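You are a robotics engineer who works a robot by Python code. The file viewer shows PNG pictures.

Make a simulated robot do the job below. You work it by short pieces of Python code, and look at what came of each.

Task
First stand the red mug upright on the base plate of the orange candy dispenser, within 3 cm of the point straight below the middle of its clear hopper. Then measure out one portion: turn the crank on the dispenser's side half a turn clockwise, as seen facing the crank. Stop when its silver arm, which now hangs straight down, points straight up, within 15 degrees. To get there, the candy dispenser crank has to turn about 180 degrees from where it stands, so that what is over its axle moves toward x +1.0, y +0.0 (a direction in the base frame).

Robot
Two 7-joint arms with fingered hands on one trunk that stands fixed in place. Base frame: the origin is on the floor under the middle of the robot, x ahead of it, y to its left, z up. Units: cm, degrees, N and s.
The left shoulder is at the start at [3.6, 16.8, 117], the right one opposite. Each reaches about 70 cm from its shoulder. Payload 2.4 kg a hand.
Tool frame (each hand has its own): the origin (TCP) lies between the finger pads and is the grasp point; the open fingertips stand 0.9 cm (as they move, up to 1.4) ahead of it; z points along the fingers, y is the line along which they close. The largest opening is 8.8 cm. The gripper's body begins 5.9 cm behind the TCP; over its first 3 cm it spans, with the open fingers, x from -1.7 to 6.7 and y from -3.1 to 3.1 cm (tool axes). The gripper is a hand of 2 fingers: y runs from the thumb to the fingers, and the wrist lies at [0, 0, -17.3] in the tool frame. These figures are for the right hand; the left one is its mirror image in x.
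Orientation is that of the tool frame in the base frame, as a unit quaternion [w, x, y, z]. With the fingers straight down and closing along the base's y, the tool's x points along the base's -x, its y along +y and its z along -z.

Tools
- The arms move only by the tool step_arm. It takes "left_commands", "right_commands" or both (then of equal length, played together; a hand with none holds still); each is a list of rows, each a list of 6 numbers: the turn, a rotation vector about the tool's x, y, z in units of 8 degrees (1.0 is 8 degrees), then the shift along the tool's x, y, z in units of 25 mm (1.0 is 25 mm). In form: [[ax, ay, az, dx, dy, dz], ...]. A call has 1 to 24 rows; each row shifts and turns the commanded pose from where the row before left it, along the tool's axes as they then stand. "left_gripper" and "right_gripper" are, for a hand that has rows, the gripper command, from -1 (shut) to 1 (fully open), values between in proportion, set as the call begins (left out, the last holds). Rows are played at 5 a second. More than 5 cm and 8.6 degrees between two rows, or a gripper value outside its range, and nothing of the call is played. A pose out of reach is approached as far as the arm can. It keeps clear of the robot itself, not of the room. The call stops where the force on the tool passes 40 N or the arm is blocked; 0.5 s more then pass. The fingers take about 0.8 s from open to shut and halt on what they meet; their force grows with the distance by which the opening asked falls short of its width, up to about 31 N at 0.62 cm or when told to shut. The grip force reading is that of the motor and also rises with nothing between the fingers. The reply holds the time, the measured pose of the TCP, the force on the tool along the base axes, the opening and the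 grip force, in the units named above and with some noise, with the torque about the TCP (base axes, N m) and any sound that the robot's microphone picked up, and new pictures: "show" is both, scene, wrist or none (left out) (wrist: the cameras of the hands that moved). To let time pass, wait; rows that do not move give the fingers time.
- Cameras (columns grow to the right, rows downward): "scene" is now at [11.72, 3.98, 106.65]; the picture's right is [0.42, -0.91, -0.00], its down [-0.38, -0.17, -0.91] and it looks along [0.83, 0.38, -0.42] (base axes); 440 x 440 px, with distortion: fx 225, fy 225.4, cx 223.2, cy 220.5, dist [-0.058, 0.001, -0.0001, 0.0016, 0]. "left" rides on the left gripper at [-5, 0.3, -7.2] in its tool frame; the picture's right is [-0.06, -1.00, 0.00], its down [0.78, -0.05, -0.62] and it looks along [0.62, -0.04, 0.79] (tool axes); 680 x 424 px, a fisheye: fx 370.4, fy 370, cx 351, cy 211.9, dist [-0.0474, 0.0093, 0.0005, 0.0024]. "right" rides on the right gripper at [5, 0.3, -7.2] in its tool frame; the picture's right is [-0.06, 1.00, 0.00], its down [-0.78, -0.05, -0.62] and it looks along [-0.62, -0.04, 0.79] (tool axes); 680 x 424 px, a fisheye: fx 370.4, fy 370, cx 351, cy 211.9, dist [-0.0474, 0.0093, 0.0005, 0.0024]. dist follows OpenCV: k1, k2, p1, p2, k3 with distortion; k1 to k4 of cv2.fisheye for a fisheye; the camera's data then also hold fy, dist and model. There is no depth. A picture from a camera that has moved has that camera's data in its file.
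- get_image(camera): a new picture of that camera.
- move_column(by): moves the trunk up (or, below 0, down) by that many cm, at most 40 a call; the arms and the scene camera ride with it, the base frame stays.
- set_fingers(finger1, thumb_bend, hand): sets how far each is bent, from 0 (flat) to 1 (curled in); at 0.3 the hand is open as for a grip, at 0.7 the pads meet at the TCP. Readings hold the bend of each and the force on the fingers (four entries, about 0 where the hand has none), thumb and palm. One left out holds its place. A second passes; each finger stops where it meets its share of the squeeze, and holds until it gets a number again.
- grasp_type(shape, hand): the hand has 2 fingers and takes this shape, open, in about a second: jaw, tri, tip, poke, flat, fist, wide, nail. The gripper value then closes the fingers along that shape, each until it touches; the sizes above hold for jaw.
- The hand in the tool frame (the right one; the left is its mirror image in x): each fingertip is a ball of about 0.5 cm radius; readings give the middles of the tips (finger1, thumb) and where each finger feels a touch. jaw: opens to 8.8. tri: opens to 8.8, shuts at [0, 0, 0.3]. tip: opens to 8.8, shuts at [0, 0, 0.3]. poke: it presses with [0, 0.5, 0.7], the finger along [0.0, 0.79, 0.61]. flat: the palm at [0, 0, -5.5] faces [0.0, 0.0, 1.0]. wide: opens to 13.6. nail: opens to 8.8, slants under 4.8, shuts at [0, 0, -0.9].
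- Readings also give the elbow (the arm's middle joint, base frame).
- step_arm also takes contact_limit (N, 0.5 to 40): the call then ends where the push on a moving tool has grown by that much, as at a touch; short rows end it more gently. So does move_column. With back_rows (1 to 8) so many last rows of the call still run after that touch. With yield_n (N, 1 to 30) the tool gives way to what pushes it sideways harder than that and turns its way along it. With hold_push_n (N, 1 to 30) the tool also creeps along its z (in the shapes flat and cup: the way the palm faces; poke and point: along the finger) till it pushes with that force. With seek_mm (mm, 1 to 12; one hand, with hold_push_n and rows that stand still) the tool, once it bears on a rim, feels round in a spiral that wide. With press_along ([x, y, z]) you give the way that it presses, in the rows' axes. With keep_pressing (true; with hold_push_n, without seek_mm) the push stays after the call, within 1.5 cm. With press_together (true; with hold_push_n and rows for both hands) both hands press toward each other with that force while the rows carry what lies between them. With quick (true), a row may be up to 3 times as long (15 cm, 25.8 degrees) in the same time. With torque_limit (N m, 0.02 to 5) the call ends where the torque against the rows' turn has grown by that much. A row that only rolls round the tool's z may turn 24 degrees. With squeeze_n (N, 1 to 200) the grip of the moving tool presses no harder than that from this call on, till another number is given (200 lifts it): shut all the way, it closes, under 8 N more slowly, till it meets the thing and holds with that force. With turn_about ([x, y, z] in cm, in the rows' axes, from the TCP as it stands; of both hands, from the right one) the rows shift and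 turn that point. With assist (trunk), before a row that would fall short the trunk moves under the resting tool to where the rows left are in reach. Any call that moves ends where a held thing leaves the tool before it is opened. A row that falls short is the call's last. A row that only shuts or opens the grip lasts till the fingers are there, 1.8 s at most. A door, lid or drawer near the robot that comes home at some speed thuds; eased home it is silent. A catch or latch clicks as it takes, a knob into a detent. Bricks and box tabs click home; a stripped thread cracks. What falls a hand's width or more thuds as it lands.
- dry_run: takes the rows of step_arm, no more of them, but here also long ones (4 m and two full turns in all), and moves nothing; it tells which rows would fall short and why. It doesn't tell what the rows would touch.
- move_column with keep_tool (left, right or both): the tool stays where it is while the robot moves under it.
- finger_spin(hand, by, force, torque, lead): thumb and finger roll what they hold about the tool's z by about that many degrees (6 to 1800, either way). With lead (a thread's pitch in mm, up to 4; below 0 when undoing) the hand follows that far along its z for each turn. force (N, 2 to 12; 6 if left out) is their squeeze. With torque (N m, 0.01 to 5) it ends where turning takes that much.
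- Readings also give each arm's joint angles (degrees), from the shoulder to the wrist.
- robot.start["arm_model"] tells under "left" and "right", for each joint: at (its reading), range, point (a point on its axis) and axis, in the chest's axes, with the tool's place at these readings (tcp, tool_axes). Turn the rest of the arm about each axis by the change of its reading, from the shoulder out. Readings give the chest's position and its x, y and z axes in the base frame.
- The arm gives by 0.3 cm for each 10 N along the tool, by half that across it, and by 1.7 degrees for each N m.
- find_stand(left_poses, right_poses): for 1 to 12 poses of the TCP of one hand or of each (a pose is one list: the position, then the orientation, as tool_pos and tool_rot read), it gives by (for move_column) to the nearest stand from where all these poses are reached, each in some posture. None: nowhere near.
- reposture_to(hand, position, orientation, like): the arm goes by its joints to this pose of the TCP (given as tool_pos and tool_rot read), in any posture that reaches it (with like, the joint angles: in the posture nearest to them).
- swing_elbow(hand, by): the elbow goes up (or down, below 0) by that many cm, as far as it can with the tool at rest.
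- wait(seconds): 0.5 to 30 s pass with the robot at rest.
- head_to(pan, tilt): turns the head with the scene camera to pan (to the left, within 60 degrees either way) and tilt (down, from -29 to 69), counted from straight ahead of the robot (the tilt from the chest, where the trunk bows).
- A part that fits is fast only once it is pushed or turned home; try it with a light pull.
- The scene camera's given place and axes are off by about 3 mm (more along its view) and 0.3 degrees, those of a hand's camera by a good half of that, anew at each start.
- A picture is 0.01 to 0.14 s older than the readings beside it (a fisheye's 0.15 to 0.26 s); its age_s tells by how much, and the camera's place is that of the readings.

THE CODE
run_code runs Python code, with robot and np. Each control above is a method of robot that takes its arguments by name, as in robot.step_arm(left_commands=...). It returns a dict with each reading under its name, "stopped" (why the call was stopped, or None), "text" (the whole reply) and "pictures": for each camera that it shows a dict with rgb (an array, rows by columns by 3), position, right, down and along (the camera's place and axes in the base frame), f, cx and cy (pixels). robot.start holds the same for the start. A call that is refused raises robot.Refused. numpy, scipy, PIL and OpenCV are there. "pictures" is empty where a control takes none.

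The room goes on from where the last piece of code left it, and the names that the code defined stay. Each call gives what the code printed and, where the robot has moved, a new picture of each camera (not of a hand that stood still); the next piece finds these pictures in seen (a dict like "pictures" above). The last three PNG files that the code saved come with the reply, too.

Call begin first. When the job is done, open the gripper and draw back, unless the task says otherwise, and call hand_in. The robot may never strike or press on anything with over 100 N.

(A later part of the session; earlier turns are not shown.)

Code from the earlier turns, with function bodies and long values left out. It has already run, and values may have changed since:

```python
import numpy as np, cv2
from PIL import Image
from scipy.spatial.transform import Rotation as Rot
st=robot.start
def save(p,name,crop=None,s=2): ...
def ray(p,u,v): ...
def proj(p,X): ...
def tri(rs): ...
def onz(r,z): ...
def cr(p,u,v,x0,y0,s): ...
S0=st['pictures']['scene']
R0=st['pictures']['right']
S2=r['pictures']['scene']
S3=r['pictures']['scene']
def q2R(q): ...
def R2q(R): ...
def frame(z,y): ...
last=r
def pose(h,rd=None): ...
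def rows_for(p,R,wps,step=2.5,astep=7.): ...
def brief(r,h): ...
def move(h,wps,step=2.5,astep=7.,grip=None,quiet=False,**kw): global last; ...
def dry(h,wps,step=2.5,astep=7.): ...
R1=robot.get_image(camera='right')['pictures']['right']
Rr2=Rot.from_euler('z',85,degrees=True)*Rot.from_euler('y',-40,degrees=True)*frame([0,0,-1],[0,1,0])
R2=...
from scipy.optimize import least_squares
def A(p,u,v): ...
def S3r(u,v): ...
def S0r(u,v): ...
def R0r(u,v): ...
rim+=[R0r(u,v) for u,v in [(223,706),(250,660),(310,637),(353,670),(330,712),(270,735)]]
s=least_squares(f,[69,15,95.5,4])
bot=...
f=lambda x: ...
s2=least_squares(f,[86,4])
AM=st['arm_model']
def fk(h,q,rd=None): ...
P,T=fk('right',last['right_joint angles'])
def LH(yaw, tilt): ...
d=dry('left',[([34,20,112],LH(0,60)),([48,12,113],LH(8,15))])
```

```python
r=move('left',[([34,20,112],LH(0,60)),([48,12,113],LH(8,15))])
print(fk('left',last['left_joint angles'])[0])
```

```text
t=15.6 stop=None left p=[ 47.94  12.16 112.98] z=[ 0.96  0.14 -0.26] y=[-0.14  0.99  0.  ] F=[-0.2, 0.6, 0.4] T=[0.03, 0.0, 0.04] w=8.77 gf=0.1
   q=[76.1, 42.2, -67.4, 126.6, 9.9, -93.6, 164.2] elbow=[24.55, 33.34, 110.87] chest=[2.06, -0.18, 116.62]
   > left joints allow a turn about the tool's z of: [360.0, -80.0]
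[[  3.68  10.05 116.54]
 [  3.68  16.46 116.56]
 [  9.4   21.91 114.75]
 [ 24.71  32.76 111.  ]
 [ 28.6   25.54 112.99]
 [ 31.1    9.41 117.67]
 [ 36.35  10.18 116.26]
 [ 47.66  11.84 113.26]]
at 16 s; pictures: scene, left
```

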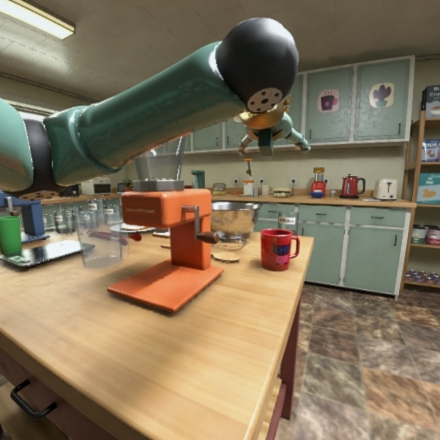

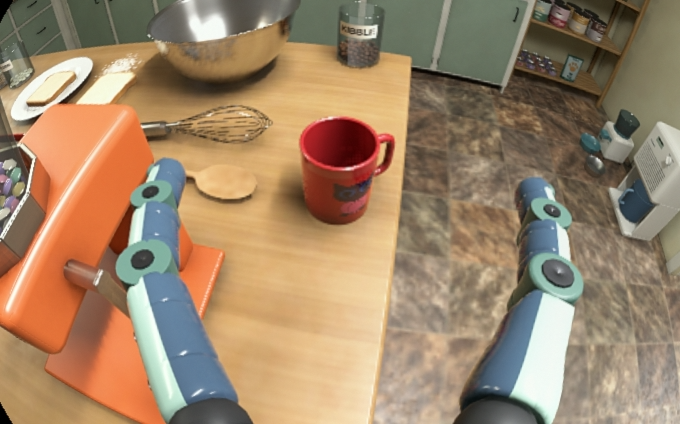

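```python
L1=seen['left']
last=robot.move_column(by=-12,keep_tool='left'); brief(last,'left'); print(last['chest axes'],last['right_tool_pos'],last['trunk travel left (down, up)'])
print(fk('left',last['left_joint angles'])[0])
for tl in (10,15,20,25):
    print(tl); d=dry('left',[([56,12.8,97],LH(10,tl)),([69,15.1,91.5],LH(10,tl))])
```

```text
t=18.0 stop=None left p=[ 47.97  12.07 113.15] z=[ 0.96  0.14 -0.26] y=[-0.14  0.99  0.  ] F=[-0.1, 0.4, -0.3] T=[0.01, 0.0, -0.01] w=8.77 gf=0.0
   q=[95.2, 36.8, -55.4, 122.7, 27.2, -103.9, 153.6] elbow=[28.68, 31.13, 105.06] chest=[3.64, 0.03, 104.69]
[[0.9911, 0.0001, -0.1333], [0.0, 1.0, 0.0005], [0.1333, -0.0005, 0.9911]] [40.23, -22.07, 108.07] [-27.6, 57.4]
[[  5.25  10.26 104.51]
 [  5.25  16.67 104.52]
 [ 11.74  21.53 104.28]
 [ 28.3   31.06 105.19]
 [ 30.93  24.45 109.74]
 [ 30.95   9.52 117.83]
 [ 36.21  10.27 116.43]
 [ 47.53  11.9  113.45]]
10
14 rows: every row is in reach
left fingertips at the last pose, as now bent (base frame): [[68.5, 19.9, 91.4], [70.2, 10.1, 91.4]]
15
14 rows: every row is in reach
left fingertips at the last pose, as now bent (base frame): [[68.4, 19.9, 91.4], [70.1, 10.1, 91.4]]
20
14 rows: every row is in reach
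left fingertips at the last pose, as now bent (base frame): [[68.4, 19.9, 91.3], [70.1, 10.1, 91.3]]
25
14 rows: every row is in reach
left fingertips at the last pose, as now bent (base frame): [[68.4, 19.9, 91.3], [70.1, 10.1, 91.3]]
at 18 s; pictures: scene, right
```

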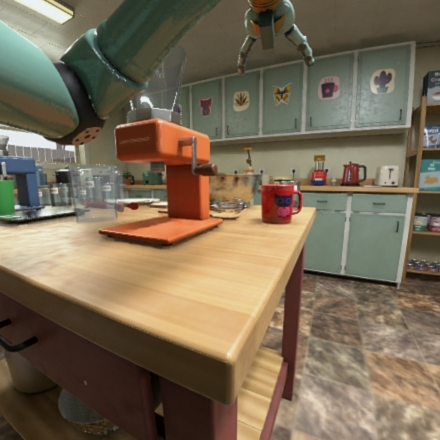

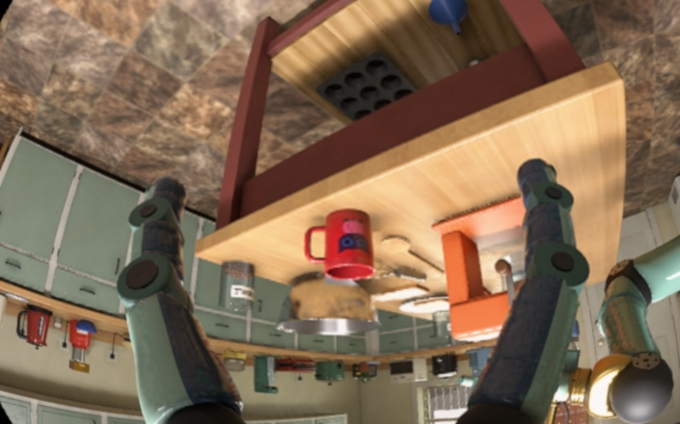

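```python
Rr3=Rot.from_euler('z',90,degrees=True)*Rot.from_euler('y',-45,degrees=True)*frame([0,0,-1],[0,1,0])
d=dry('right',[([39,-9,110],Rr3)])
if 'every row' in d['text']:
    r=move('right',[([39,-9,110],Rr3)])
    R3=robot.get_image(camera='right')['pictures']['right']
    im=cv2.resize(R3['rgb'],None,fx=2,fy=2,interpolation=cv2.INTER_CUBIC)
    p,R=pose('left')
    for x in range(-10,11,2):
        for z in range(-22,3,2):
            u=proj(R3,p+R.apply([x,0,z]))[0]*2+.5
            cv2.circle(im,(int(u[0]),int(u[1])),3 if (x==0 or z%10==0) else 2,(255,0,0) if (x==0 or z%10==0) else (255,255,0),-1)
    Image.fromarray(im[::-1,::-1]).save('a.png')
```

```text
6 rows: every row is in reach
right fingertips at the last pose, as now bent (base frame): [[34.0, -8.5, 109.6], [43.9, -8.6, 109.7]]
t=20.3 stop=None right p=[ 38.79  -8.86 109.95] z=[ 0.    0.71 -0.71] y=[-1.  0.  0.] F=[0.2, -0.5, 0.4] T=[0.04, 0.0, 0.0] w=8.82 gf=0.1
   q=[91.5, 42.8, -40.0, 99.6, 116.4, -95.6, -112.7] elbow=[26.34, -33.79, 104.15] chest=[3.64, 0.02, 104.59]
   > right joints allow a turn about the tool's z of: [320.0, -60.0]
at 20 s; pictures: scene, right, a.png
```

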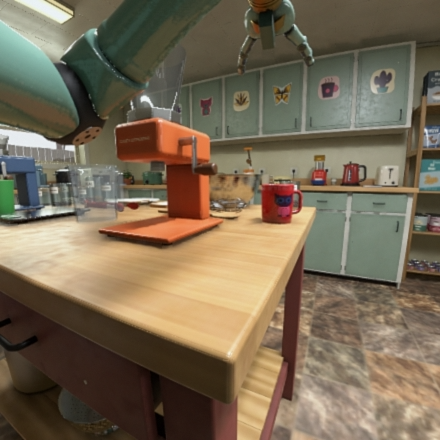

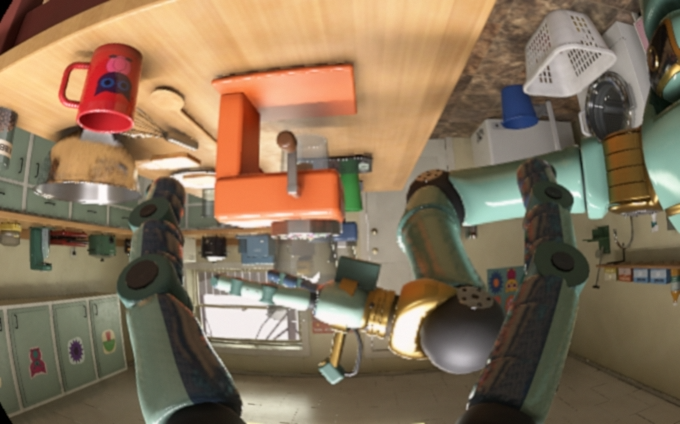

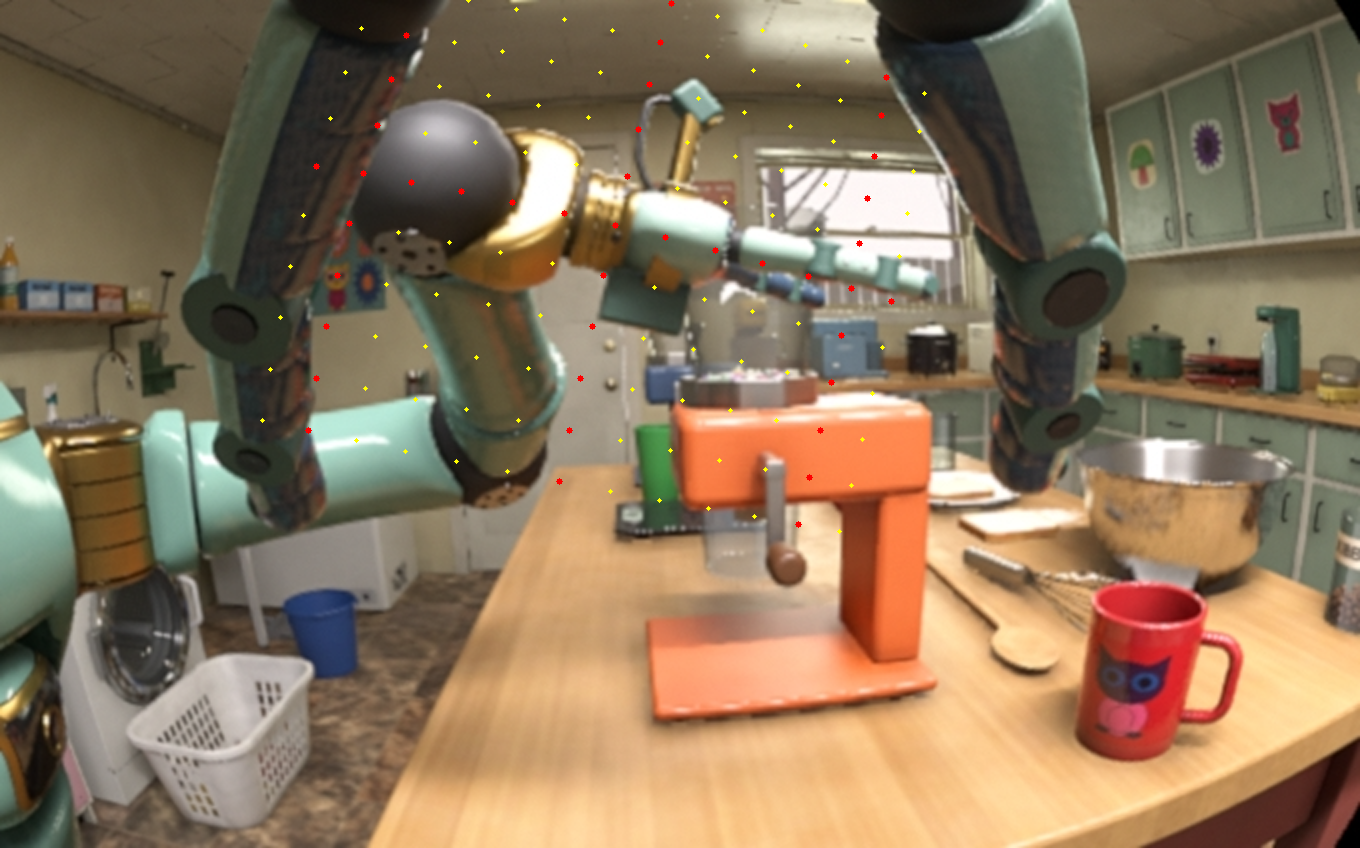

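```python
def boxd(P,lo,hi): return np.linalg.norm(np.maximum(np.maximum(np.array(lo)-P,P-np.array(hi)),0),axis=1)
OBS={'table':([23,8.5,80],[108,128,86.3]),'plate':([39.2,25.5,86],[59.2,42.5,87.4]),'head':([41.2,28.5,100.4],[58.5,39.7,108.5]),'hopper':([40.5,27.5,108],[53.7,40.8,120.5]),'knob':([45.9,21.2,97],[48.3,26,99.4]),'crankarm':([46.5,25.2,97],[47.7,28.6,104.2])}
def clear(h,q=None):
    P,T=fk(h,q if q is not None else last[h+'_joint angles'])
    P=P+ (np.array(last[h+'_tool_pos'])-P[7] if q is None else 0)
    s=np.linspace(0,1,25)[:,None]
    out={}
    for nm,a,b,rad in [('upper',P[1],P[3],4.7),('fore',P[3],P[5],4.0),('wrist',P[5],P[6],4.0)]:
        Q=a+(b-a)*s
        for o,(lo,hi) in OBS.items():
            dd=boxd(Q,lo,hi).min()-rad
            if dd<6: out[nm+'-'+o]=round(float(dd),1)
    print('   clearance',out,'elbow',P[3],'wrist',P[5])
MUG=np.array([68.7,15.1])
print('mug rim from left cam:',[onz(ray(L1,u,v),95.6) for u,v in [(299,142),(380,145),(338,116),(340,172)]])
RG=LH(12,7); zg=RG.apply([0,0,1]); G=np.array([*MUG,91.1])
r=move('left',[([55,11.5,105],LH(12,10))]); clear('left')
r=move('left',[(G-zg*11+[0,0,4],RG)]); clear('left')
```

```text
mug rim from left cam: [array([67.69, 19.2 , 95.6 ]), array([68.94, 11.5 , 95.6 ]), array([72.45, 16.28, 95.6 ]), array([64.59, 14.62, 95.6 ])]
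t=21.8 stop=None left p=[ 55.01  11.43 104.84] z=[ 0.96  0.2  -0.17] y=[-0.21  0.98  0.  ] F=[-0.5, 0.0, 0.0] T=[-0.01, -0.01, 0.02] w=8.77 gf=0.0
   q=[79.0, 32.0, -59.6, 110.7, 2.8, -89.1, 155.2] elbow=[28.51, 29.1, 98.25] chest=[3.67, -0.11, 104.92]
   > left joints allow a turn about the tool's z of: [360.0, -80.0]
   clearance {} elbow [28.91 29.04 97.98] wrist [ 38.32   7.93 107.78]
t=24.0 stop=stopped in row 4 (left hand): the arm was blocked (forearm on something outside); the commanded pose is now the measured one left p=[57.52 12.6  98.7 ] z=[ 0.97  0.21 -0.13] y=[-0.21  0.98  0.  ] F=[-1.1, -0.1, 1.1] T=[0.03, 0.0, -0.01] w=8.77 gf=0.1
   q=[65.5, 30.7, -55.3, 104.9, -10.4, -77.4, 155.9] elbow=[26.85, 28.35, 92.72] chest=[3.68, 0.01, 104.75]
   > left joints allow a turn about the tool's z of: [360.0, -80.0]
   > the left forearm leant on something, up to 25 N
   > stops so far: 1
   > stopped in row 4 (left hand): the arm was blocked (forearm on something outside); the commanded pose is now the measured one
   clearance {'upper-table': 1.8, 'fore-table': 2.5} elbow [27.15 28.49 92.75] wrist [ 40.73   9.   100.91]
at 24 s; pictures: scene, left
```

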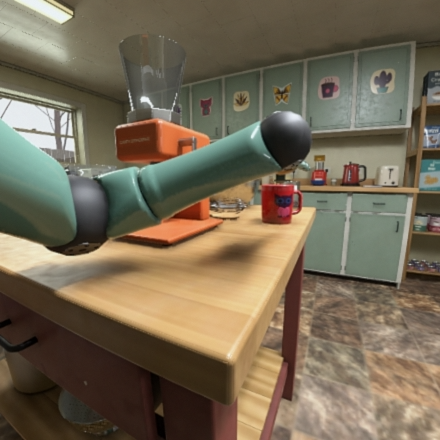

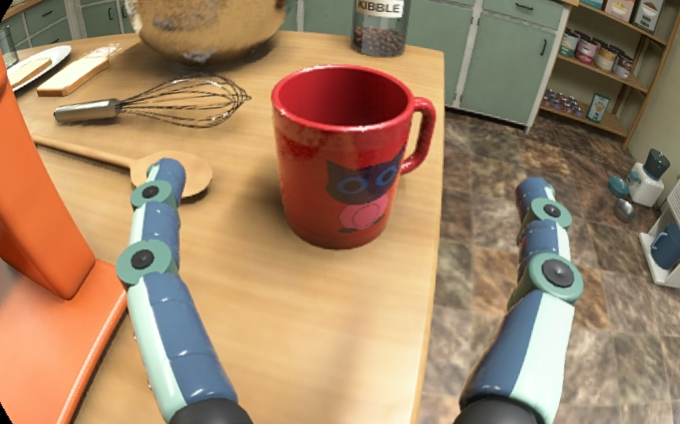

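```python
L2=seen['left']
p,R=pose('left')
r=move('left',[(p+[0,0,2],R)],step=1)
last=robot.swing_elbow(hand='left',by=8); brief(last,'left'); clear('left')
```

```text
t=24.7 stop=None left p=[ 57.45  12.59 100.62] z=[ 0.97  0.21 -0.13] y=[-0.21  0.98  0.  ] F=[0.6, 0.6, 0.0] T=[0.01, 0.0, 0.0] w=8.77 gf=0.0
   q=[65.7, 28.8, -51.1, 105.4, -9.2, -78.7, 151.0] elbow=[27.02, 27.92, 93.06] chest=[3.7, 0.01, 104.75]
   > left joints allow a turn about the tool's z of: [360.0, -80.0]
   > stops so far: 1
t=25.9 stop=None left p=[ 57.42  12.6  100.58] z=[ 0.97  0.2  -0.13] y=[-0.21  0.98 -0.  ] F=[0.5, 0.4, 0.3] T=[0.02, 0.01, 0.0] w=8.77 gf=0.0
   q=[86.4, 37.0, -78.6, 105.5, 1.4, -80.2, 171.8] elbow=[28.12, 30.73, 100.52] chest=[3.69, -0.1, 104.66]
   > stops so far: 1
   clearance {'fore-head': 6.0} elbow [ 28.49  30.87 100.23] wrist [ 40.63   9.04 102.8 ]
at 26 s; pictures: scene, left
```

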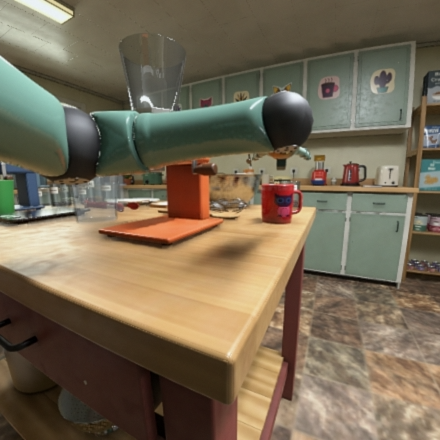

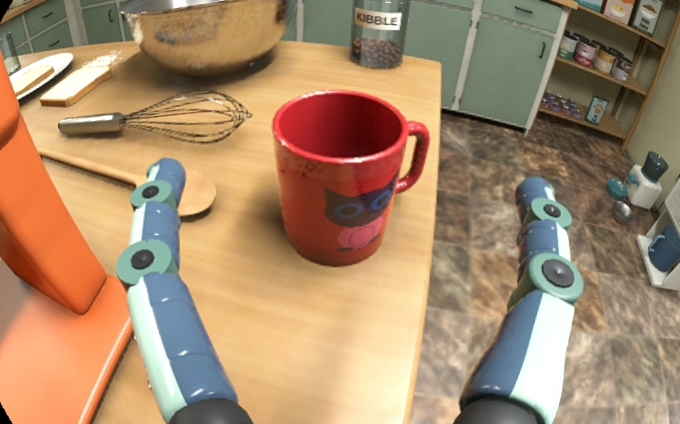

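```python
def chest_at(z):
    k=(117.2-z)/12.5; a=np.radians(3.81+3.85*k)
    return {'chest position':[1.93+1.73*k,0,z],'chest axes':[[np.cos(a),0,-np.sin(a)],[0,1,0],[np.sin(a),0,np.cos(a)]]}
def fkf(h,q,rd):
    m=AM[h]; R=np.eye(3); t=np.zeros(3); pts=[]
    for i in range(7):
        a=np.array(m['axis'][i]); a=a/np.linalg.norm(a); c=np.array(m['point'][i]); pts.append(R@c+t)
        Ri=cv2.Rodrigues(a*np.radians(q[i]-m['at'][i]))[0]
        t=t+R@(c-Ri@c); R=R@Ri
    pts.append(R@np.array(m['tcp'])+t)
    C=np.array(rd['chest axes']).T
    return np.array(pts)@C.T+np.array(rd['chest position']), C@R@np.array(m['tool_axes']).T
def swivel(P):
    n=P[5]-P[1]; n/=np.linalg.norm(n); e=P[3]-P[1]; e-=n*(e@n); up=np.array([0,0,1.]); up-=n*n[2]; up/=np.linalg.norm(up); lf=np.cross(up,n)
    return np.degrees(np.arctan2(e@up,e@lf))
def ik(h,p,R,rd,sw,q0):
    Rm=R.as_matrix(); sg=1
    def f(q):
        P,T=fkf(h,q,rd); s=swivel(P)
        if h=='right': s=180-s
        return np.r_[P[7]+[.3,.2,-.2]-p,30*cv2.Rodrigues(T@Rm.T)[0].ravel(),((s-sw+180)%360-180)*.1]
    s=least_squares(f,q0,max_nfev=40); return s.x,np.abs(s.fun).max(),fkf(h,s.x,rd)[0]
q0=np.array(last['left_joint angles'])
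flip=Rot.from_euler('z',180,degrees=True)
for cz in (104.7,110,114):
  rd=chest_at(cz); print('chest',cz)
  for nm,p,R in [('pre',G-zg*8,RG),('grasp',G,RG),('mid',[45,15,94],LH(0,7)),('front',[32,34,93],LH(0,7)),('place',[47.1,34.1,92.2],LH(0,7)),('place20',[47.1,34.1,92.2],LH(20,7)),('place-20',[47.1,34.1,92.2],LH(-20,7))]:
    o=[]
    for sw in (-40,-20,0,20):
        q,e,P=ik('left',np.array(p),R,rd,sw,q0)
        o.append(f"sw{sw}: ez={P[3,2]:.0f} j4={q[3]:.0f} j5={q[4]:.0f} j6={q[5]:.0f} j7={q[6]:.0f}"+(' X' if e>.2 else ''))
    print(' ',nm,' | '.join(o))
```

```text
chest 104.7
  pre sw-40: ez=89 j4=91 j5=-22 j6=-62 j7=157 | sw-20: ez=94 j4=91 j5=-15 j6=-67 j7=172 | sw0: ez=99 j4=91 j5=-7 j6=-70 j7=188 | sw20: ez=105 j4=91 j5=1 j6=-71 j7=203
  grasp sw-40: ez=92 j4=59 j5=-24 j6=-44 j7=162 | sw-20: ez=95 j4=59 j5=-16 j6=-48 j7=176 | sw0: ez=99 j4=59 j5=-8 j6=-50 j7=189 | sw20: ez=102 j4=59 j5=1 j6=-50 j7=202
  mid sw-40: ez=86 j4=138 j5=-14 j6=-69 j7=146 | sw-20: ez=92 j4=138 j5=-15 j6=-74 j7=165 | sw0: ez=100 j4=138 j5=-13 j6=-79 j7=184 | sw20: ez=107 j4=138 j5=-11 j6=-83 j7=203
  front sw-40: ez=85 j4=144 j5=58 j6=-35 j7=84 | sw-20: ez=92 j4=144 j5=38 j6=-20 j7=112 | sw0: ez=99 j4=144 j5=-19 j6=-17 j7=176 | sw20: ez=106 j4=144 j5=-53 j6=-29 j7=217
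  place sw-40: ez=86 j4=118 j5=29 j6=-32 j7=111 | sw-20: ez=92 j4=118 j5=8 j6=-26 j7=146 | sw0: ez=99 j4=118 j5=-18 j6=-28 j7=185 | sw20: ez=106 j4=118 j5=-34 j6=-36 j7=215
  place20 sw-40: ez=86 j4=123 j5=-9 j6=-54 j7=143 | sw-20: ez=92 j4=123 j5=-12 j6=-58 j7=165 | sw0: ez=99 j4=123 j5=-14 j6=-62 j7=186 | sw20: ez=106 j4=123 j5=-15 j6=-66 j7=205
  place-20 sw-40: ez=87 j4=106 j5=-91 j6=34 j7=235 | sw-20: ez=93 j4=106 j5=-75 j6=17 j7=230 | sw0: ez=99 j4=106 j5=6 j6=6 j7=159 | sw20: ez=105 j4=106 j5=77 j6=19 j7=99
chest 110
  pre sw-40: ez=93 j4=82 j5=-29 j6=-56 j7=165 | sw-20: ez=97 j4=82 j5=-22 j6=-62 j7=179 | sw0: ez=102 j4=82 j5=-14 j6=-66 j7=194 | sw20: ez=106 j4=82 j5=-5 j6=-68 j7=208
  grasp sw-40: ez=97 j4=45 j5=-36 j6=-36 j7=176 | sw-20: ez=99 j4=45 j5=-27 j6=-40 j7=187 | sw0: ez=101 j4=45 j5=-16 j6=-43 j7=198 | sw20: ez=104 j4=45 j5=-6 j6=-45 j7=209
  mid sw-40: ez=90 j4=131 j5=-24 j6=-60 j7=152 | sw-20: ez=95 j4=131 j5=-26 j6=-68 j7=171 | sw0: ez=102 j4=131 j5=-24 j6=-76 j7=189 | sw20: ez=109 j4=131 j5=-20 j6=-83 j7=206
  front sw-40: ez=89 j4=136 j5=62 j6=-27 j7=70 | sw-20: ez=95 j4=136 j5=30 j6=-13 j7=110 | sw0: ez=101 j4=136 j5=-45 j6=-16 j7=193 | sw20: ez=108 j4=136 j5=-64 j6=-32 j7=220
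  place sw-40: ez=90 j4=111 j5=25 j6=-23 j7=110 | sw-20: ez=95 j4=111 j5=-8 j6=-20 j7=156 | sw0: ez=101 j4=111 j5=-35 j6=-27 j7=197 | sw20: ez=108 j4=111 j5=-45 j6=-38 j7=221
  place20 sw-40: ez=90 j4=116 j5=-19 j6=-46 j7=151 | sw-20: ez=95 j4=116 j5=-24 j6=-52 j7=172 | sw0: ez=101 j4=116 j5=-25 j6=-60 j7=191 | sw20: ez=108 j4=116 j5=-23 j6=-67 j7=209
  place-20 sw-40: ez=91 j4=99 j5=-82 j6=30 j7=219 | sw-20: ez=96 j4=99 j5=-57 j6=16 j7=205 | sw0: ez=102 j4=99 j5=26 j6=10 j7=134 | sw20: ez=107 j4=99 j5=-107 j6=-23 j7=278
chest 114
  pre sw-40: ez=96 j4=74 j5=-36 j6=-51 j7=173 | sw-20: ez=99 j4=74 j5=-28 j6=-58 j7=186 | sw0: ez=104 j4=74 j5=-19 j6=-63 j7=199 | sw20: ez=108 j4=74 j5=-9 j6=-66 j7=212
  grasp sw-40: ez=102 j4=22 j5=-58 j6=-28 j7=200 | sw-20: ez=103 j4=22 j5=-42 j6=-31 j7=205 | sw0: ez=103 j4=22 j5=-28 j6=-33 j7=211 | sw20: ez=104 j4=22 j5=-14 j6=-35 j7=218
  mid sw-40: ez=93 j4=124 j5=-32 j6=-53 j7=158 | sw-20: ez=98 j4=124 j5=-33 j6=-63 j7=176 | sw0: ez=104 j4=124 j5=-31 j6=-73 j7=193 | sw20: ez=110 j4=124 j5=-26 j6=-82 j7=209
  front sw-40: ez=93 j4=129 j5=-111 j6=22 j7=236 | sw-20: ez=98 j4=129 j5=22 j6=-7 j7=112 | sw0: ez=103 j4=129 j5=-65 j6=-17 j7=207 | sw20: ez=109 j4=129 j5=-72 j6=-34 j7=223
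  place sw-40: ez=93 j4=104 j5=22 j6=-15 j7=109 | sw-20: ez=98 j4=104 j5=-26 j6=-16 j7=171 | sw0: ez=103 j4=104 j5=-48 j6=-27 j7=207 | sw20: ez=109 j4=104 j5=-53 j6=-39 j7=226
  place20 sw-40: ez=93 j4=109 j5=-29 j6=-40 j7=158 | sw-20: ez=98 j4=109 j5=-32 j6=-49 j7=179 | sw0: ez=103 j4=109 j5=-32 j6=-58 j7=196 | sw20: ez=109 j4=108 j5=-29 j6=-67 j7=213
  place-20 sw-40: ez=94 j4=91 j5=-73 j6=29 j7=205 | sw-20: ez=99 j4=91 j5=-39 j6=16 j7=183 | sw0: ez=104 j4=91 j5=29 j6=15 j7=127 | sw20: ez=109 j4=91 j5=-111 j6=-26 j7=279
at 26 s; pictures: none, as the robot has not moved
```

```python
p,R=pose('left')
r=move('left',[([55,10,107],RG)]); clear('left')
last=robot.move_column(by=4); brief(last,'left'); clear('left')
d=robot.dry_run(left_commands=[[0,0,2.5,0,0,0]]*18); print(d['text'])
```

```text
t=27.0 stop=None left p=[ 54.98   9.96 107.05] z=[ 0.97  0.21 -0.12] y=[-0.21  0.98  0.  ] F=[0.0, 0.4, -0.1] T=[-0.01, 0.0, -0.01] w=8.77 gf=0.0
   q=[85.3, 30.8, -64.7, 109.6, 3.4, -90.5, 158.6] elbow=[29.53, 28.54, 100.52] chest=[3.67, -0.04, 104.71]
   > left joints allow a turn about the tool's z of: [360.0, -80.0]
   > stops so far: 1
   clearance {} elbow [ 29.78  28.32 100.31] wrist [ 38.18   6.36 109.14]
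t=28.1 stop=None left p=[ 55.05  10.02 110.95] z=[ 0.97  0.2  -0.12] y=[-0.2   0.98  0.  ] F=[0.4, -0.7, -0.8] T=[-0.02, 0.03, 0.03] w=8.77 gf=0.1
   q=[53.7, -3.5, -18.9, 108.0, -25.5, -79.0, 111.2] elbow=[26.25, 14.3, 92.33] chest=[3.04, -0.18, 108.64]
   > stops so far: 1
   clearance {'upper-table': 1.1, 'fore-table': 1.8} elbow [26.67 14.17 92.06] wrist [ 38.23   6.49 112.99]
every row is in reach
left fingertips at the last pose, as now bent (base frame): [[54.4, 14.9, 111.0], [56.4, 5.3, 111.0]]
at 28 s; pictures: scene, right, left
```

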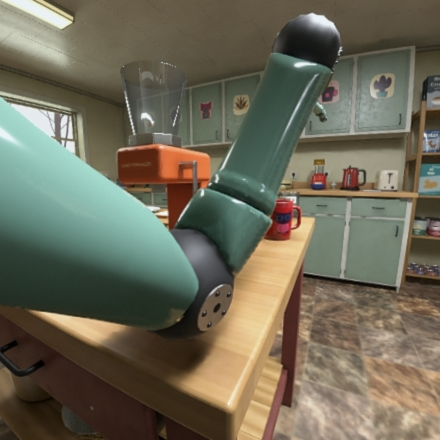

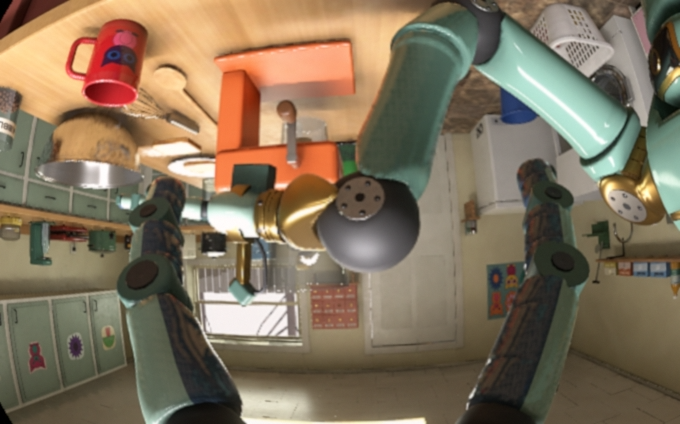

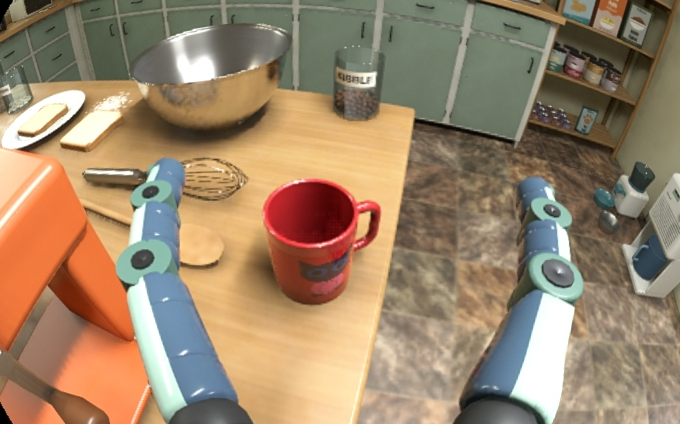

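```python
last=robot.swing_elbow(hand='left',by=12); brief(last,'left'); clear('left')
for i in range(3):
    if last['left_elbow'][2]<99: print('elbow low'); break
    last=robot.step_arm(left_commands=[[0,0,15/8,0,0,0]]*4); brief(last,'left')
    if last['stopped']: break
```

```text
t=29.7 stop=None left p=[ 55.03  10.08 111.05] z=[ 0.97  0.2  -0.12] y=[-0.2   0.98  0.  ] F=[0.1, -0.2, 0.5] T=[0.0, 0.01, -0.01] w=8.77 gf=0.1
   q=[83.3, 30.3, -64.2, 108.0, 2.6, -88.9, 158.1] elbow=[28.67, 28.34, 104.28] chest=[3.02, 0.05, 108.86]
   > stops so far: 1
   clearance {} elbow [ 29.25  28.23 104.14] wrist [ 38.21   6.53 113.05]
t=30.8 stop=None left p=[ 55.04  10.11 111.01] z=[ 0.97  0.21 -0.13] y=[0.   0.51 0.86] F=[-0.2, 0.6, 0.7] T=[0.02, 0.02, 0.03] w=8.77 gf=0.0
   q=[95.2, 33.5, -79.0, 107.8, 10.1, -87.9, 109.2] elbow=[28.4, 29.57, 109.06] chest=[3.02, 0.06, 108.84]
   > left joints allow a turn about the tool's z of: [330.0, -140.0]
   > stops so far: 1
t=32.1 stop=None left p=[ 55.09   9.99 111.03] z=[ 0.97  0.21 -0.12] y=[ 0.21 -0.47  0.86] F=[-0.3, -0.6, 0.5] T=[0.02, 0.0, -0.04] w=8.77 gf=0.0
   q=[111.1, 33.6, -97.6, 107.8, 18.4, -84.9, 62.4] elbow=[28.02, 29.22, 114.14] chest=[3.12, -0.08, 108.38]
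   > left joints allow a turn about the tool's z of: [270.0, -200.0]
   > stops so far: 1
t=33.5 stop=None left p=[ 55.13  10.03 111.06] z=[ 0.97  0.21 -0.12] y=[ 0.21 -0.98 -0.  ] F=[-0.2, -0.1, -1.2] T=[0.0, -0.04, -0.01] w=8.77 gf=0.1
   q=[124.4, 30.2, -115.0, 107.7, 25.2, -79.8, 14.8] elbow=[26.84, 28.13, 119.02] chest=[3.14, -0.03, 108.79]
   > left joints allow a turn about the tool's z of: [210.0, -260.0]
   > stops so far: 1
at 33 s; pictures: scene, left
```

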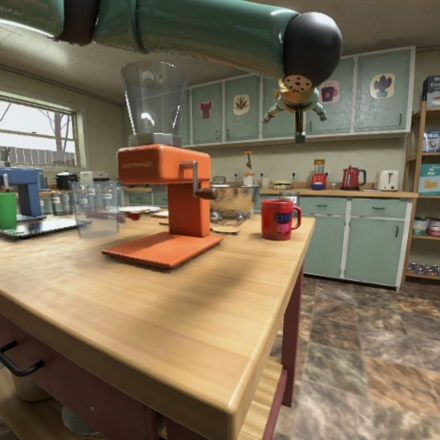

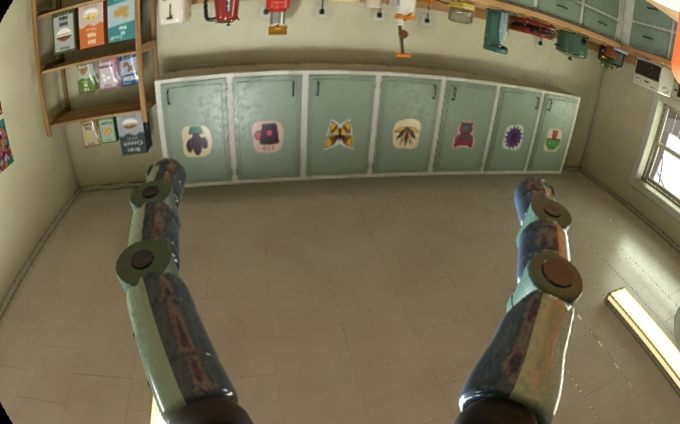

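```python
for i in range(3):
    last=robot.step_arm(left_commands=[[0,0,15/8,0,0,0]]*4); brief(last,'left')
    if last['stopped']: break
clear('left')
d=dry('left',[(G-zg*11+[0,0,4],RG),(G-zg*7,RG),(G,RG)])
```

```text
t=34.6 stop=None left p=[ 55.09  10.31 111.04] z=[ 0.97  0.21 -0.12] y=[ 0.   -0.51 -0.86] F=[-0.2, 0.1, -0.4] T=[0.01, -0.02, 0.04] w=8.77 gf=0.1
   q=[133.1, 25.9, -126.1, 107.8, 29.7, -75.5, -36.6] elbow=[25.65, 26.78, 122.54] chest=[3.09, -0.05, 108.62]
   > left joints allow a turn about the tool's z of: [150.0, -320.0]
   > stops so far: 1
t=35.9 stop=None left p=[ 55.09  10.28 111.04] z=[ 0.97  0.2  -0.12] y=[-0.2   0.47 -0.86] F=[-0.4, 0.0, 1.1] T=[0.03, 0.0, 0.01] w=8.77 gf=0.1
   q=[133.0, 25.9, -126.2, 107.9, 29.2, -75.5, -96.4] elbow=[25.98, 26.38, 122.48] chest=[3.07, -0.05, 108.63]
   > left joints allow a turn about the tool's z of: [90.0, -360.0]
   > stops so far: 1
t=37.1 stop=None left p=[ 54.99  10.06 111.02] z=[ 0.97  0.21 -0.12] y=[-0.21  0.98  0.  ] F=[0.5, -0.5, -0.4] T=[-0.02, 0.01, 0.0] w=8.77 gf=0.1
   q=[137.7, 22.5, -132.6, 107.9, 32.0, -72.1, -151.3] elbow=[25.04, 25.35, 124.41] chest=[3.08, -0.06, 108.63]
   > left joints allow a turn about the tool's z of: [30.0, -360.0]
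   > stops so far: 1
   clearance {} elbow [ 25.44  25.14 124.13] wrist [ 38.19   6.49 113.15]
13 rows: every row is in reach
left fingertips at the last pose, as now bent (base frame): [[68.2, 20.0, 91.2], [70.2, 10.3, 91.2]]
at 37 s; pictures: scene, left
```

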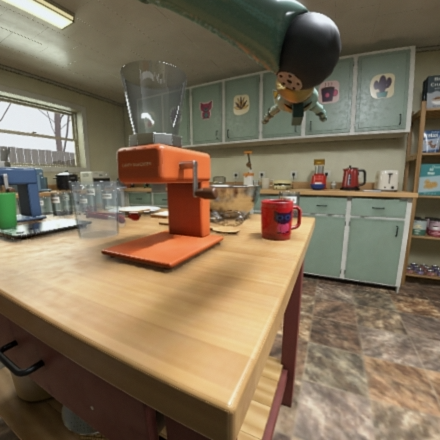

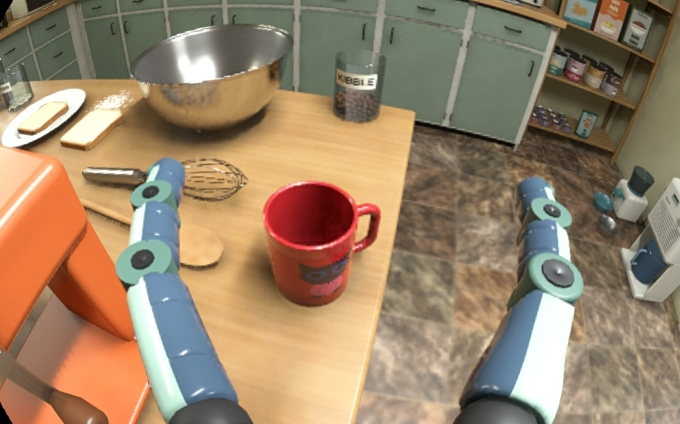

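```python
r=move('left',[([56.5,11.8,101],RG)]); clear('left')
if not r['stopped'] and r['left_elbow'][2]>102:
    r=move('left',[(G-zg*10+[0,0,2],RG)],step=1.5); clear('left')
```

```text
t=38.6 stop=None left p=[ 56.72  11.93 101.05] z=[ 0.97  0.2  -0.12] y=[-0.2   0.98 -0.  ] F=[0.5, 0.8, -0.3] T=[-0.02, -0.01, -0.05] w=8.77 gf=0.0
   q=[118.8, 25.4, -132.3, 104.5, 13.9, -76.8, -145.7] elbow=[28.59, 26.72, 116.75] chest=[3.12, -0.05, 108.88]
   > left joints allow a turn about the tool's z of: [40.0, -360.0]
   > stops so far: 1
   clearance {} elbow [ 29.14  26.51 116.66] wrist [ 39.89   8.38 103.01]
t=40.1 stop=None left p=[58.94 12.85 94.37] z=[ 0.97  0.21 -0.12] y=[-0.22  0.98  0.  ] F=[0.5, 0.0, -0.2] T=[0.01, -0.03, 0.01] w=8.77 gf=0.1
   q=[107.8, 23.9, -131.9, 94.2, 6.6, -74.2, -143.1] elbow=[30.03, 25.83, 111.52] chest=[3.23, -0.02, 108.2]
   > left joints allow a turn about the tool's z of: [40.0, -360.0]
   > stops so far: 1
   clearance {'upper-hopper': 5.4, 'fore-hopper': 5.1, 'wrist-table': 5.5} elbow [ 30.57  25.83 111.19] wrist [42.16  9.15 96.42]
at 40 s; pictures: scene, left
```

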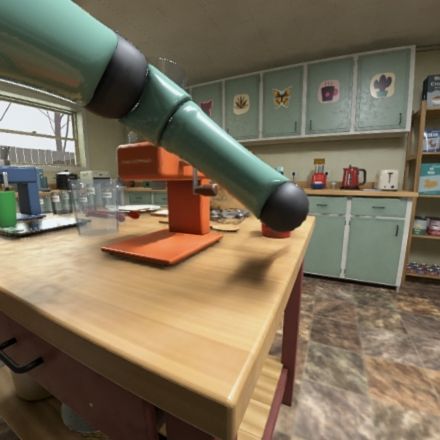

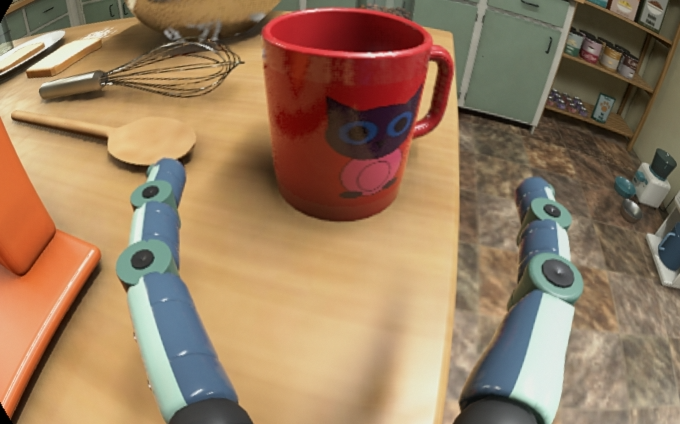

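```python
L3=robot.get_image(camera='left')['pictures']['left']
def overlay_mug(p,c,z0,z1,r0,r1,name,crop=None,s=3):
    im=cv2.resize(p['rgb'],None,fx=s,fy=s,interpolation=cv2.INTER_CUBIC); a=np.radians(np.arange(0,360,6))
    for z,rr in ((z0,r0),(z1,r1)):
        for u in proj(p,np.c_[c[0]+rr*np.cos(a),c[1]+rr*np.sin(a),np.full(len(a),z)]):
            cv2.circle(im,(int((u[0]+.5)*s),int((u[1]+.5)*s)),2,(0,255,255),-1)
    im=Image.fromarray(im)
    if crop: im=im.crop([int(k*s) for k in crop])
    im.save(name)
rim=[ray(L3,u,v) for u,v in [(261,33),(285,14),(340,9),(400,16),(432,40),(405,54),(350,57),(290,50)]]+[ray(L2,u,v) for u,v in [(272,97),(295,72),(340,65),(390,74),(415,102),(390,127),(340,133),(292,122)]]+[ray(L1,u,v) for u,v in [(299,142),(380,145),(338,116),(340,172)]]
f=lambda x:[np.linalg.norm(onz(q,x[2])[:2]-x[:2])-x[3] for q in rim]
s=least_squares(f,[69,15,95.5,4]); print('rim',s.x,s.fun)
overlay_mug(L3,s.x[:2],86.3,s.x[2],3.7,s.x[3],'a.png',(220,0,480,240),4)
last=robot.grasp_type(shape='wide',hand='left'); brief(last,'left'); print(last['left_fingertips'])
```

```text
rim [68.98 15.36 95.18  4.02] [-0.03  0.06 -0.18  0.23 -0.11 -0.08  0.03  0.07 -0.15 -0.07 -0.06  0.13
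 -0.06  0.03  0.09  0.04  0.05 -0.13  0.11  0.05]
t=41.0 stop=None left p=[58.95 12.84 94.4 ] z=[ 0.97  0.21 -0.12] y=[-0.21  0.98 -0.  ] F=[0.6, 0.9, -0.2] T=[-0.01, 0.0, -0.03] w=13.59 gf=0.1
   q=[107.9, 23.9, -131.9, 94.2, 6.6, -74.2, -143.1] elbow=[29.69, 25.82, 111.74] chest=[3.23, -0.02, 108.2]
   > stops so far: 1
[[0.04, 7.23, -1.33], [-0.02, -7.34, -1.42]]
at 41 s; pictures: scene, left, a.png
```

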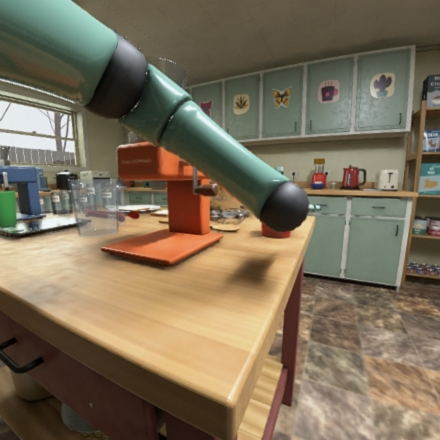

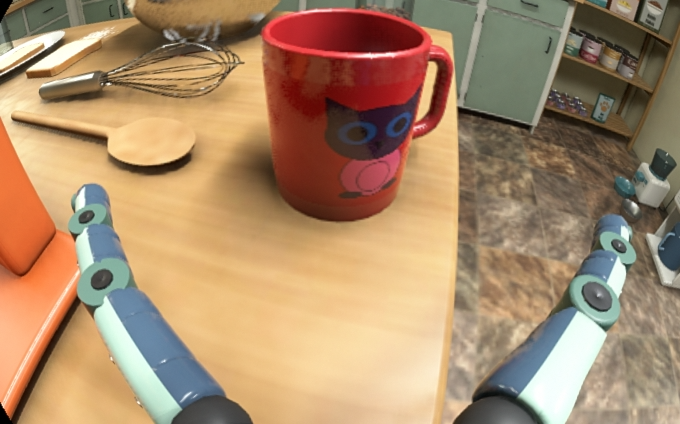

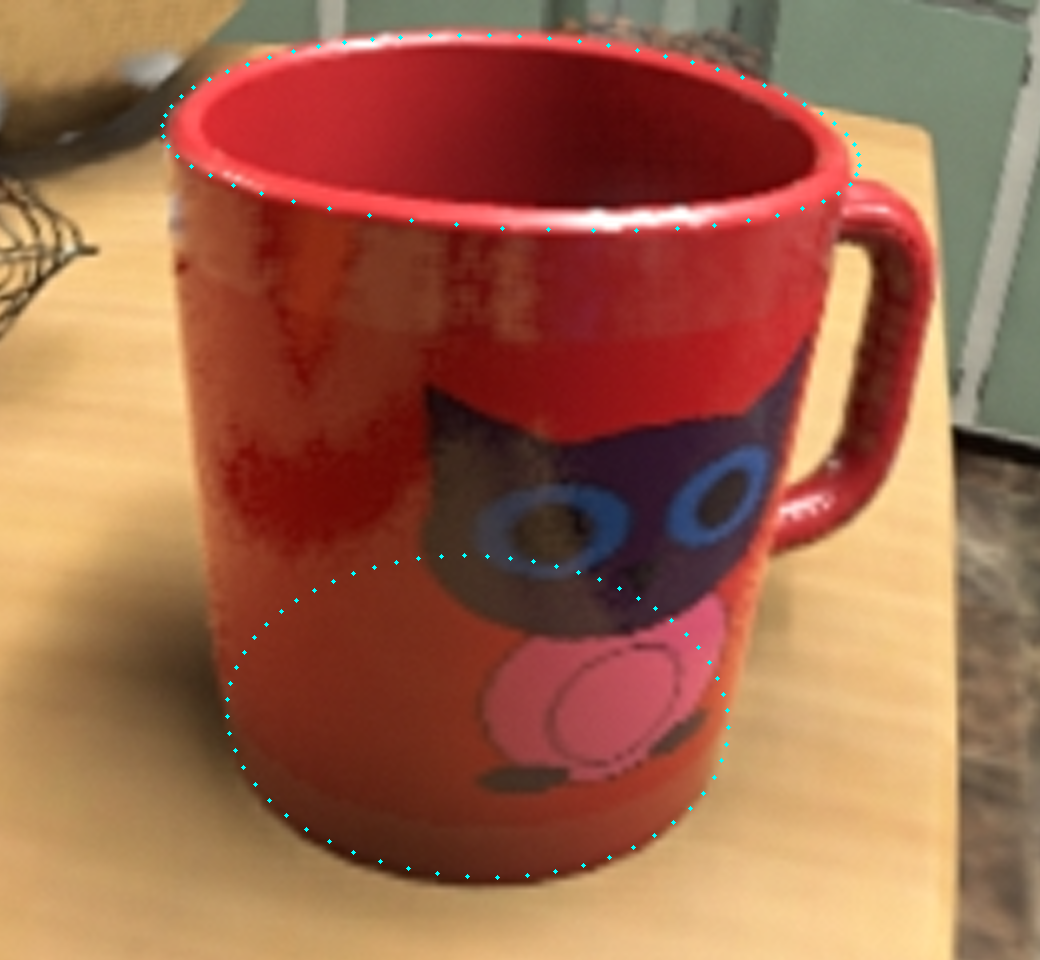

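```python
MUG=np.array([68.98,15.35]); G=np.array([*MUG,91.2])+zg*0.7
r=move('left',[(G-zg*7.5+[0,0,0.3],RG)],step=1.5,grip=0.6,contact_limit=6); clear('left'); print(r['left_fingertips'])
if not r['stopped']:
    r=move('left',[(G-zg*3.5,RG)],step=1,contact_limit=5); clear('left')
```

```text
t=43.1 stop=None left p=[62.25 13.99 92.18] z=[ 0.97  0.2  -0.12] y=[-0.21  0.98  0.  ] F=[-0.2, 0.6, -0.7] T=[-0.01, -0.01, 0.0] w=11.0 gf=0.0
   q=[99.9, 22.8, -128.1, 80.3, 1.9, -65.4, -144.3] elbow=[30.64, 25.17, 108.63] chest=[3.21, -0.05, 108.54]
   > left joints allow a turn about the tool's z of: [40.0, -360.0]
   > stops so far: 1
   clearance {'upper-hopper': 5.3, 'fore-table': 3.9, 'fore-head': 5.7, 'fore-hopper': 5.0, 'fore-knob': 3.9, 'wrist-table': 3.3} elbow [ 30.74  25.25 108.21] wrist [45.43 10.43 94.23]
[[-0.01, 5.91, -0.25], [0.0, -5.97, -0.31]]
t=45.1 stop=None left p=[66.38 14.7  91.62] z=[ 0.97  0.2  -0.12] y=[-0.21  0.98  0.  ] F=[-1.0, -0.3, 0.1] T=[-0.03, 0.0, 0.02] w=11.0 gf=0.0
   q=[96.0, 18.0, -127.2, 63.5, 2.1, -54.7, -144.2] elbow=[31.04, 22.7, 106.85] chest=[3.23, -0.06, 108.54]
   > left joints allow a turn about the tool's z of: [40.0, -360.0]
   > stops so far: 1
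   clearance {'upper-hopper': 5.5, 'fore-table': 3.4, 'fore-hopper': 5.6, 'fore-knob': 2.5, 'wrist-table': 2.7} elbow [ 31.47  22.89 106.49] wrist [49.57 11.12 93.67]
at 45 s; pictures: scene, left
```

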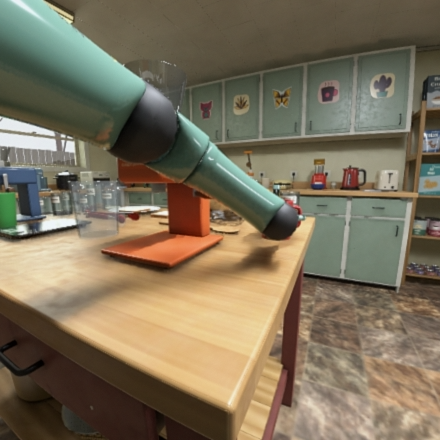

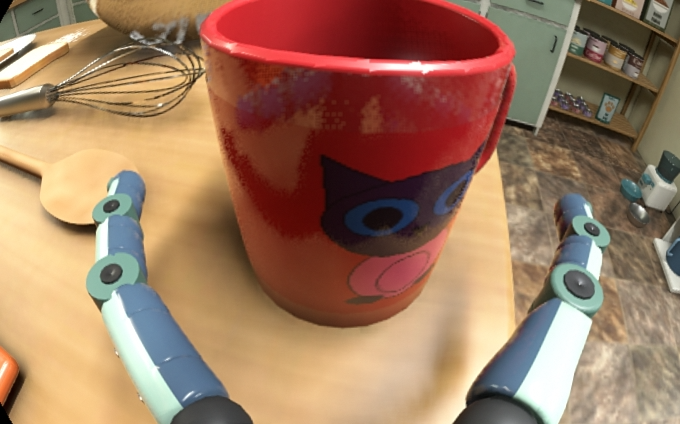

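```python
r=move('left',[(G,RG)],step=0.7,contact_limit=4); clear('left')
Rg=robot.get_image(camera='right')['pictures']['right']
Image.fromarray(cv2.resize(Rg['rgb'][:260,:480],None,fx=2.6,fy=2.6,interpolation=cv2.INTER_CUBIC)[::-1,::-1]).save('a.png')
```

```text
t=47.4 stop=None left p=[69.67 15.61 91.17] z=[ 0.97  0.2  -0.12] y=[-0.21  0.98  0.  ] F=[-0.4, 0.3, -0.2] T=[-0.03, -0.01, -0.02] w=11.0 gf=0.0
   q=[90.9, 11.6, -126.5, 43.5, 2.3, -42.7, -144.1] elbow=[31.06, 19.66, 104.46] chest=[3.23, -0.07, 108.54]
   > left joints allow a turn about the tool's z of: [40.0, -360.0]
   > stops so far: 1
   clearance {'fore-table': 2.9, 'fore-knob': 2.1, 'wrist-table': 2.3} elbow [ 31.73  19.96 104.25] wrist [52.86 12.04 93.23]
at 47 s; pictures: scene, left, a.png
```

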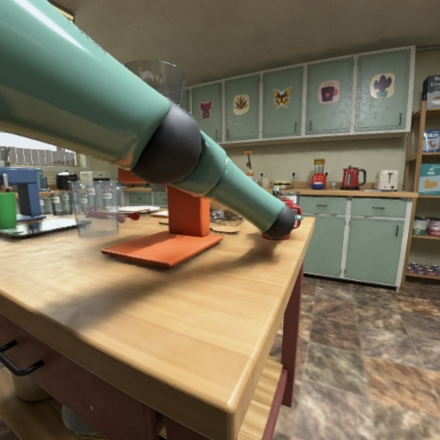

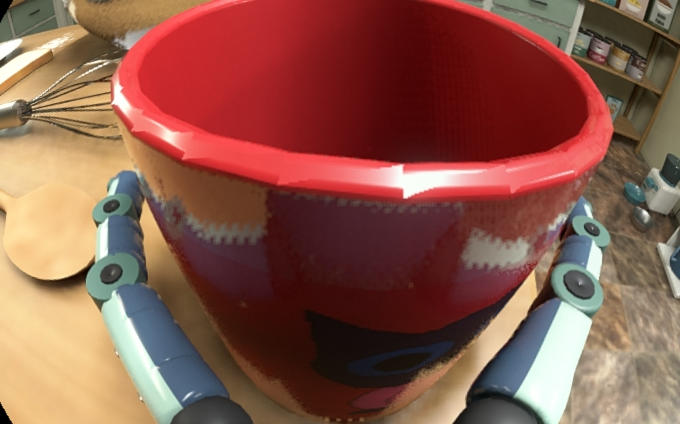

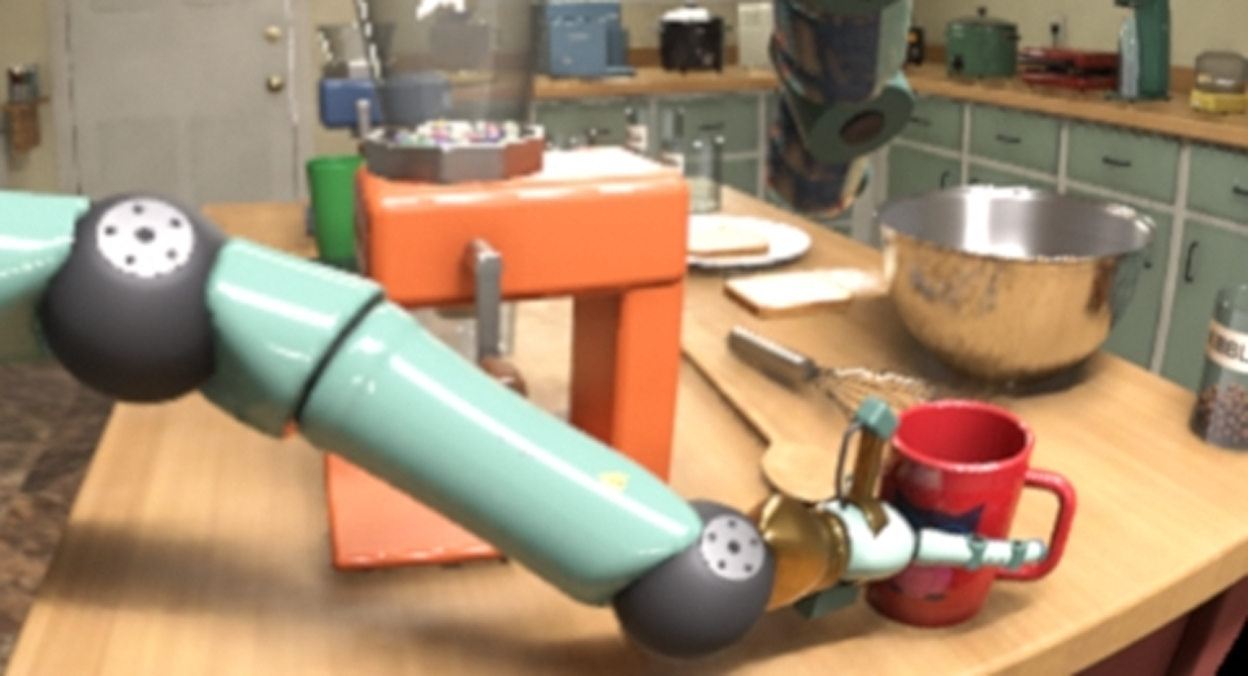

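```python
def rview(name='a.png',box=(0,0,480,260),s=2.6):
    p=robot.get_image(camera='right')['pictures']['right']
    Image.fromarray(cv2.resize(p['rgb'][box[1]:box[3],box[0]:box[2]],None,fx=s,fy=s,interpolation=cv2.INTER_CUBIC)[::-1,::-1]).save(name); return p
Z=[[0]*6]
last=robot.step_arm(left_commands=Z*3,left_gripper=0.3,squeeze_n=18); brief(last,'left')
last=robot.step_arm(left_commands=Z*6,left_gripper=-1,squeeze_n=18); brief(last,'left')
print(last['left_fingertips'],last['left_finger forces'],last['left_bend'])
Rg=rview()
```

```text
t=49.0 stop=None left p=[69.67 15.61 91.17] z=[ 0.97  0.2  -0.12] y=[-0.21  0.98  0.  ] F=[-0.4, 0.8, 0.5] T=[0.0, -0.01, 0.0] w=8.77 gf=0.0
   q=[90.9, 11.6, -126.5, 43.5, 2.3, -42.7, -144.1] elbow=[31.14, 20.06, 104.56] chest=[3.23, -0.07, 108.54]
   > left joints allow a turn about the tool's z of: [40.0, -360.0]
   > stops so far: 1
t=50.8 stop=None left p=[69.69 15.57 91.15] z=[ 0.97  0.21 -0.12] y=[-0.21  0.98  0.  ] F=[0.7, -1.2, -0.5] T=[0.03, -0.03, -0.01] w=6.96 gf=18.2
   q=[90.9, 11.6, -126.5, 43.5, 2.3, -42.7, -144.2] elbow=[31.54, 19.91, 104.45] chest=[3.26, -0.09, 108.54]
   > left joints allow a turn about the tool's z of: [40.0, -360.0]
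   > stops so far: 1
[[-0.05, 3.93, 0.3], [0.06, -3.9, 0.37]] [20.1, 0.0, 0.0, 0.0, 21.1, 0.0] [0.39, 0.38]
at 51 s; pictures: scene, left, a.png
```

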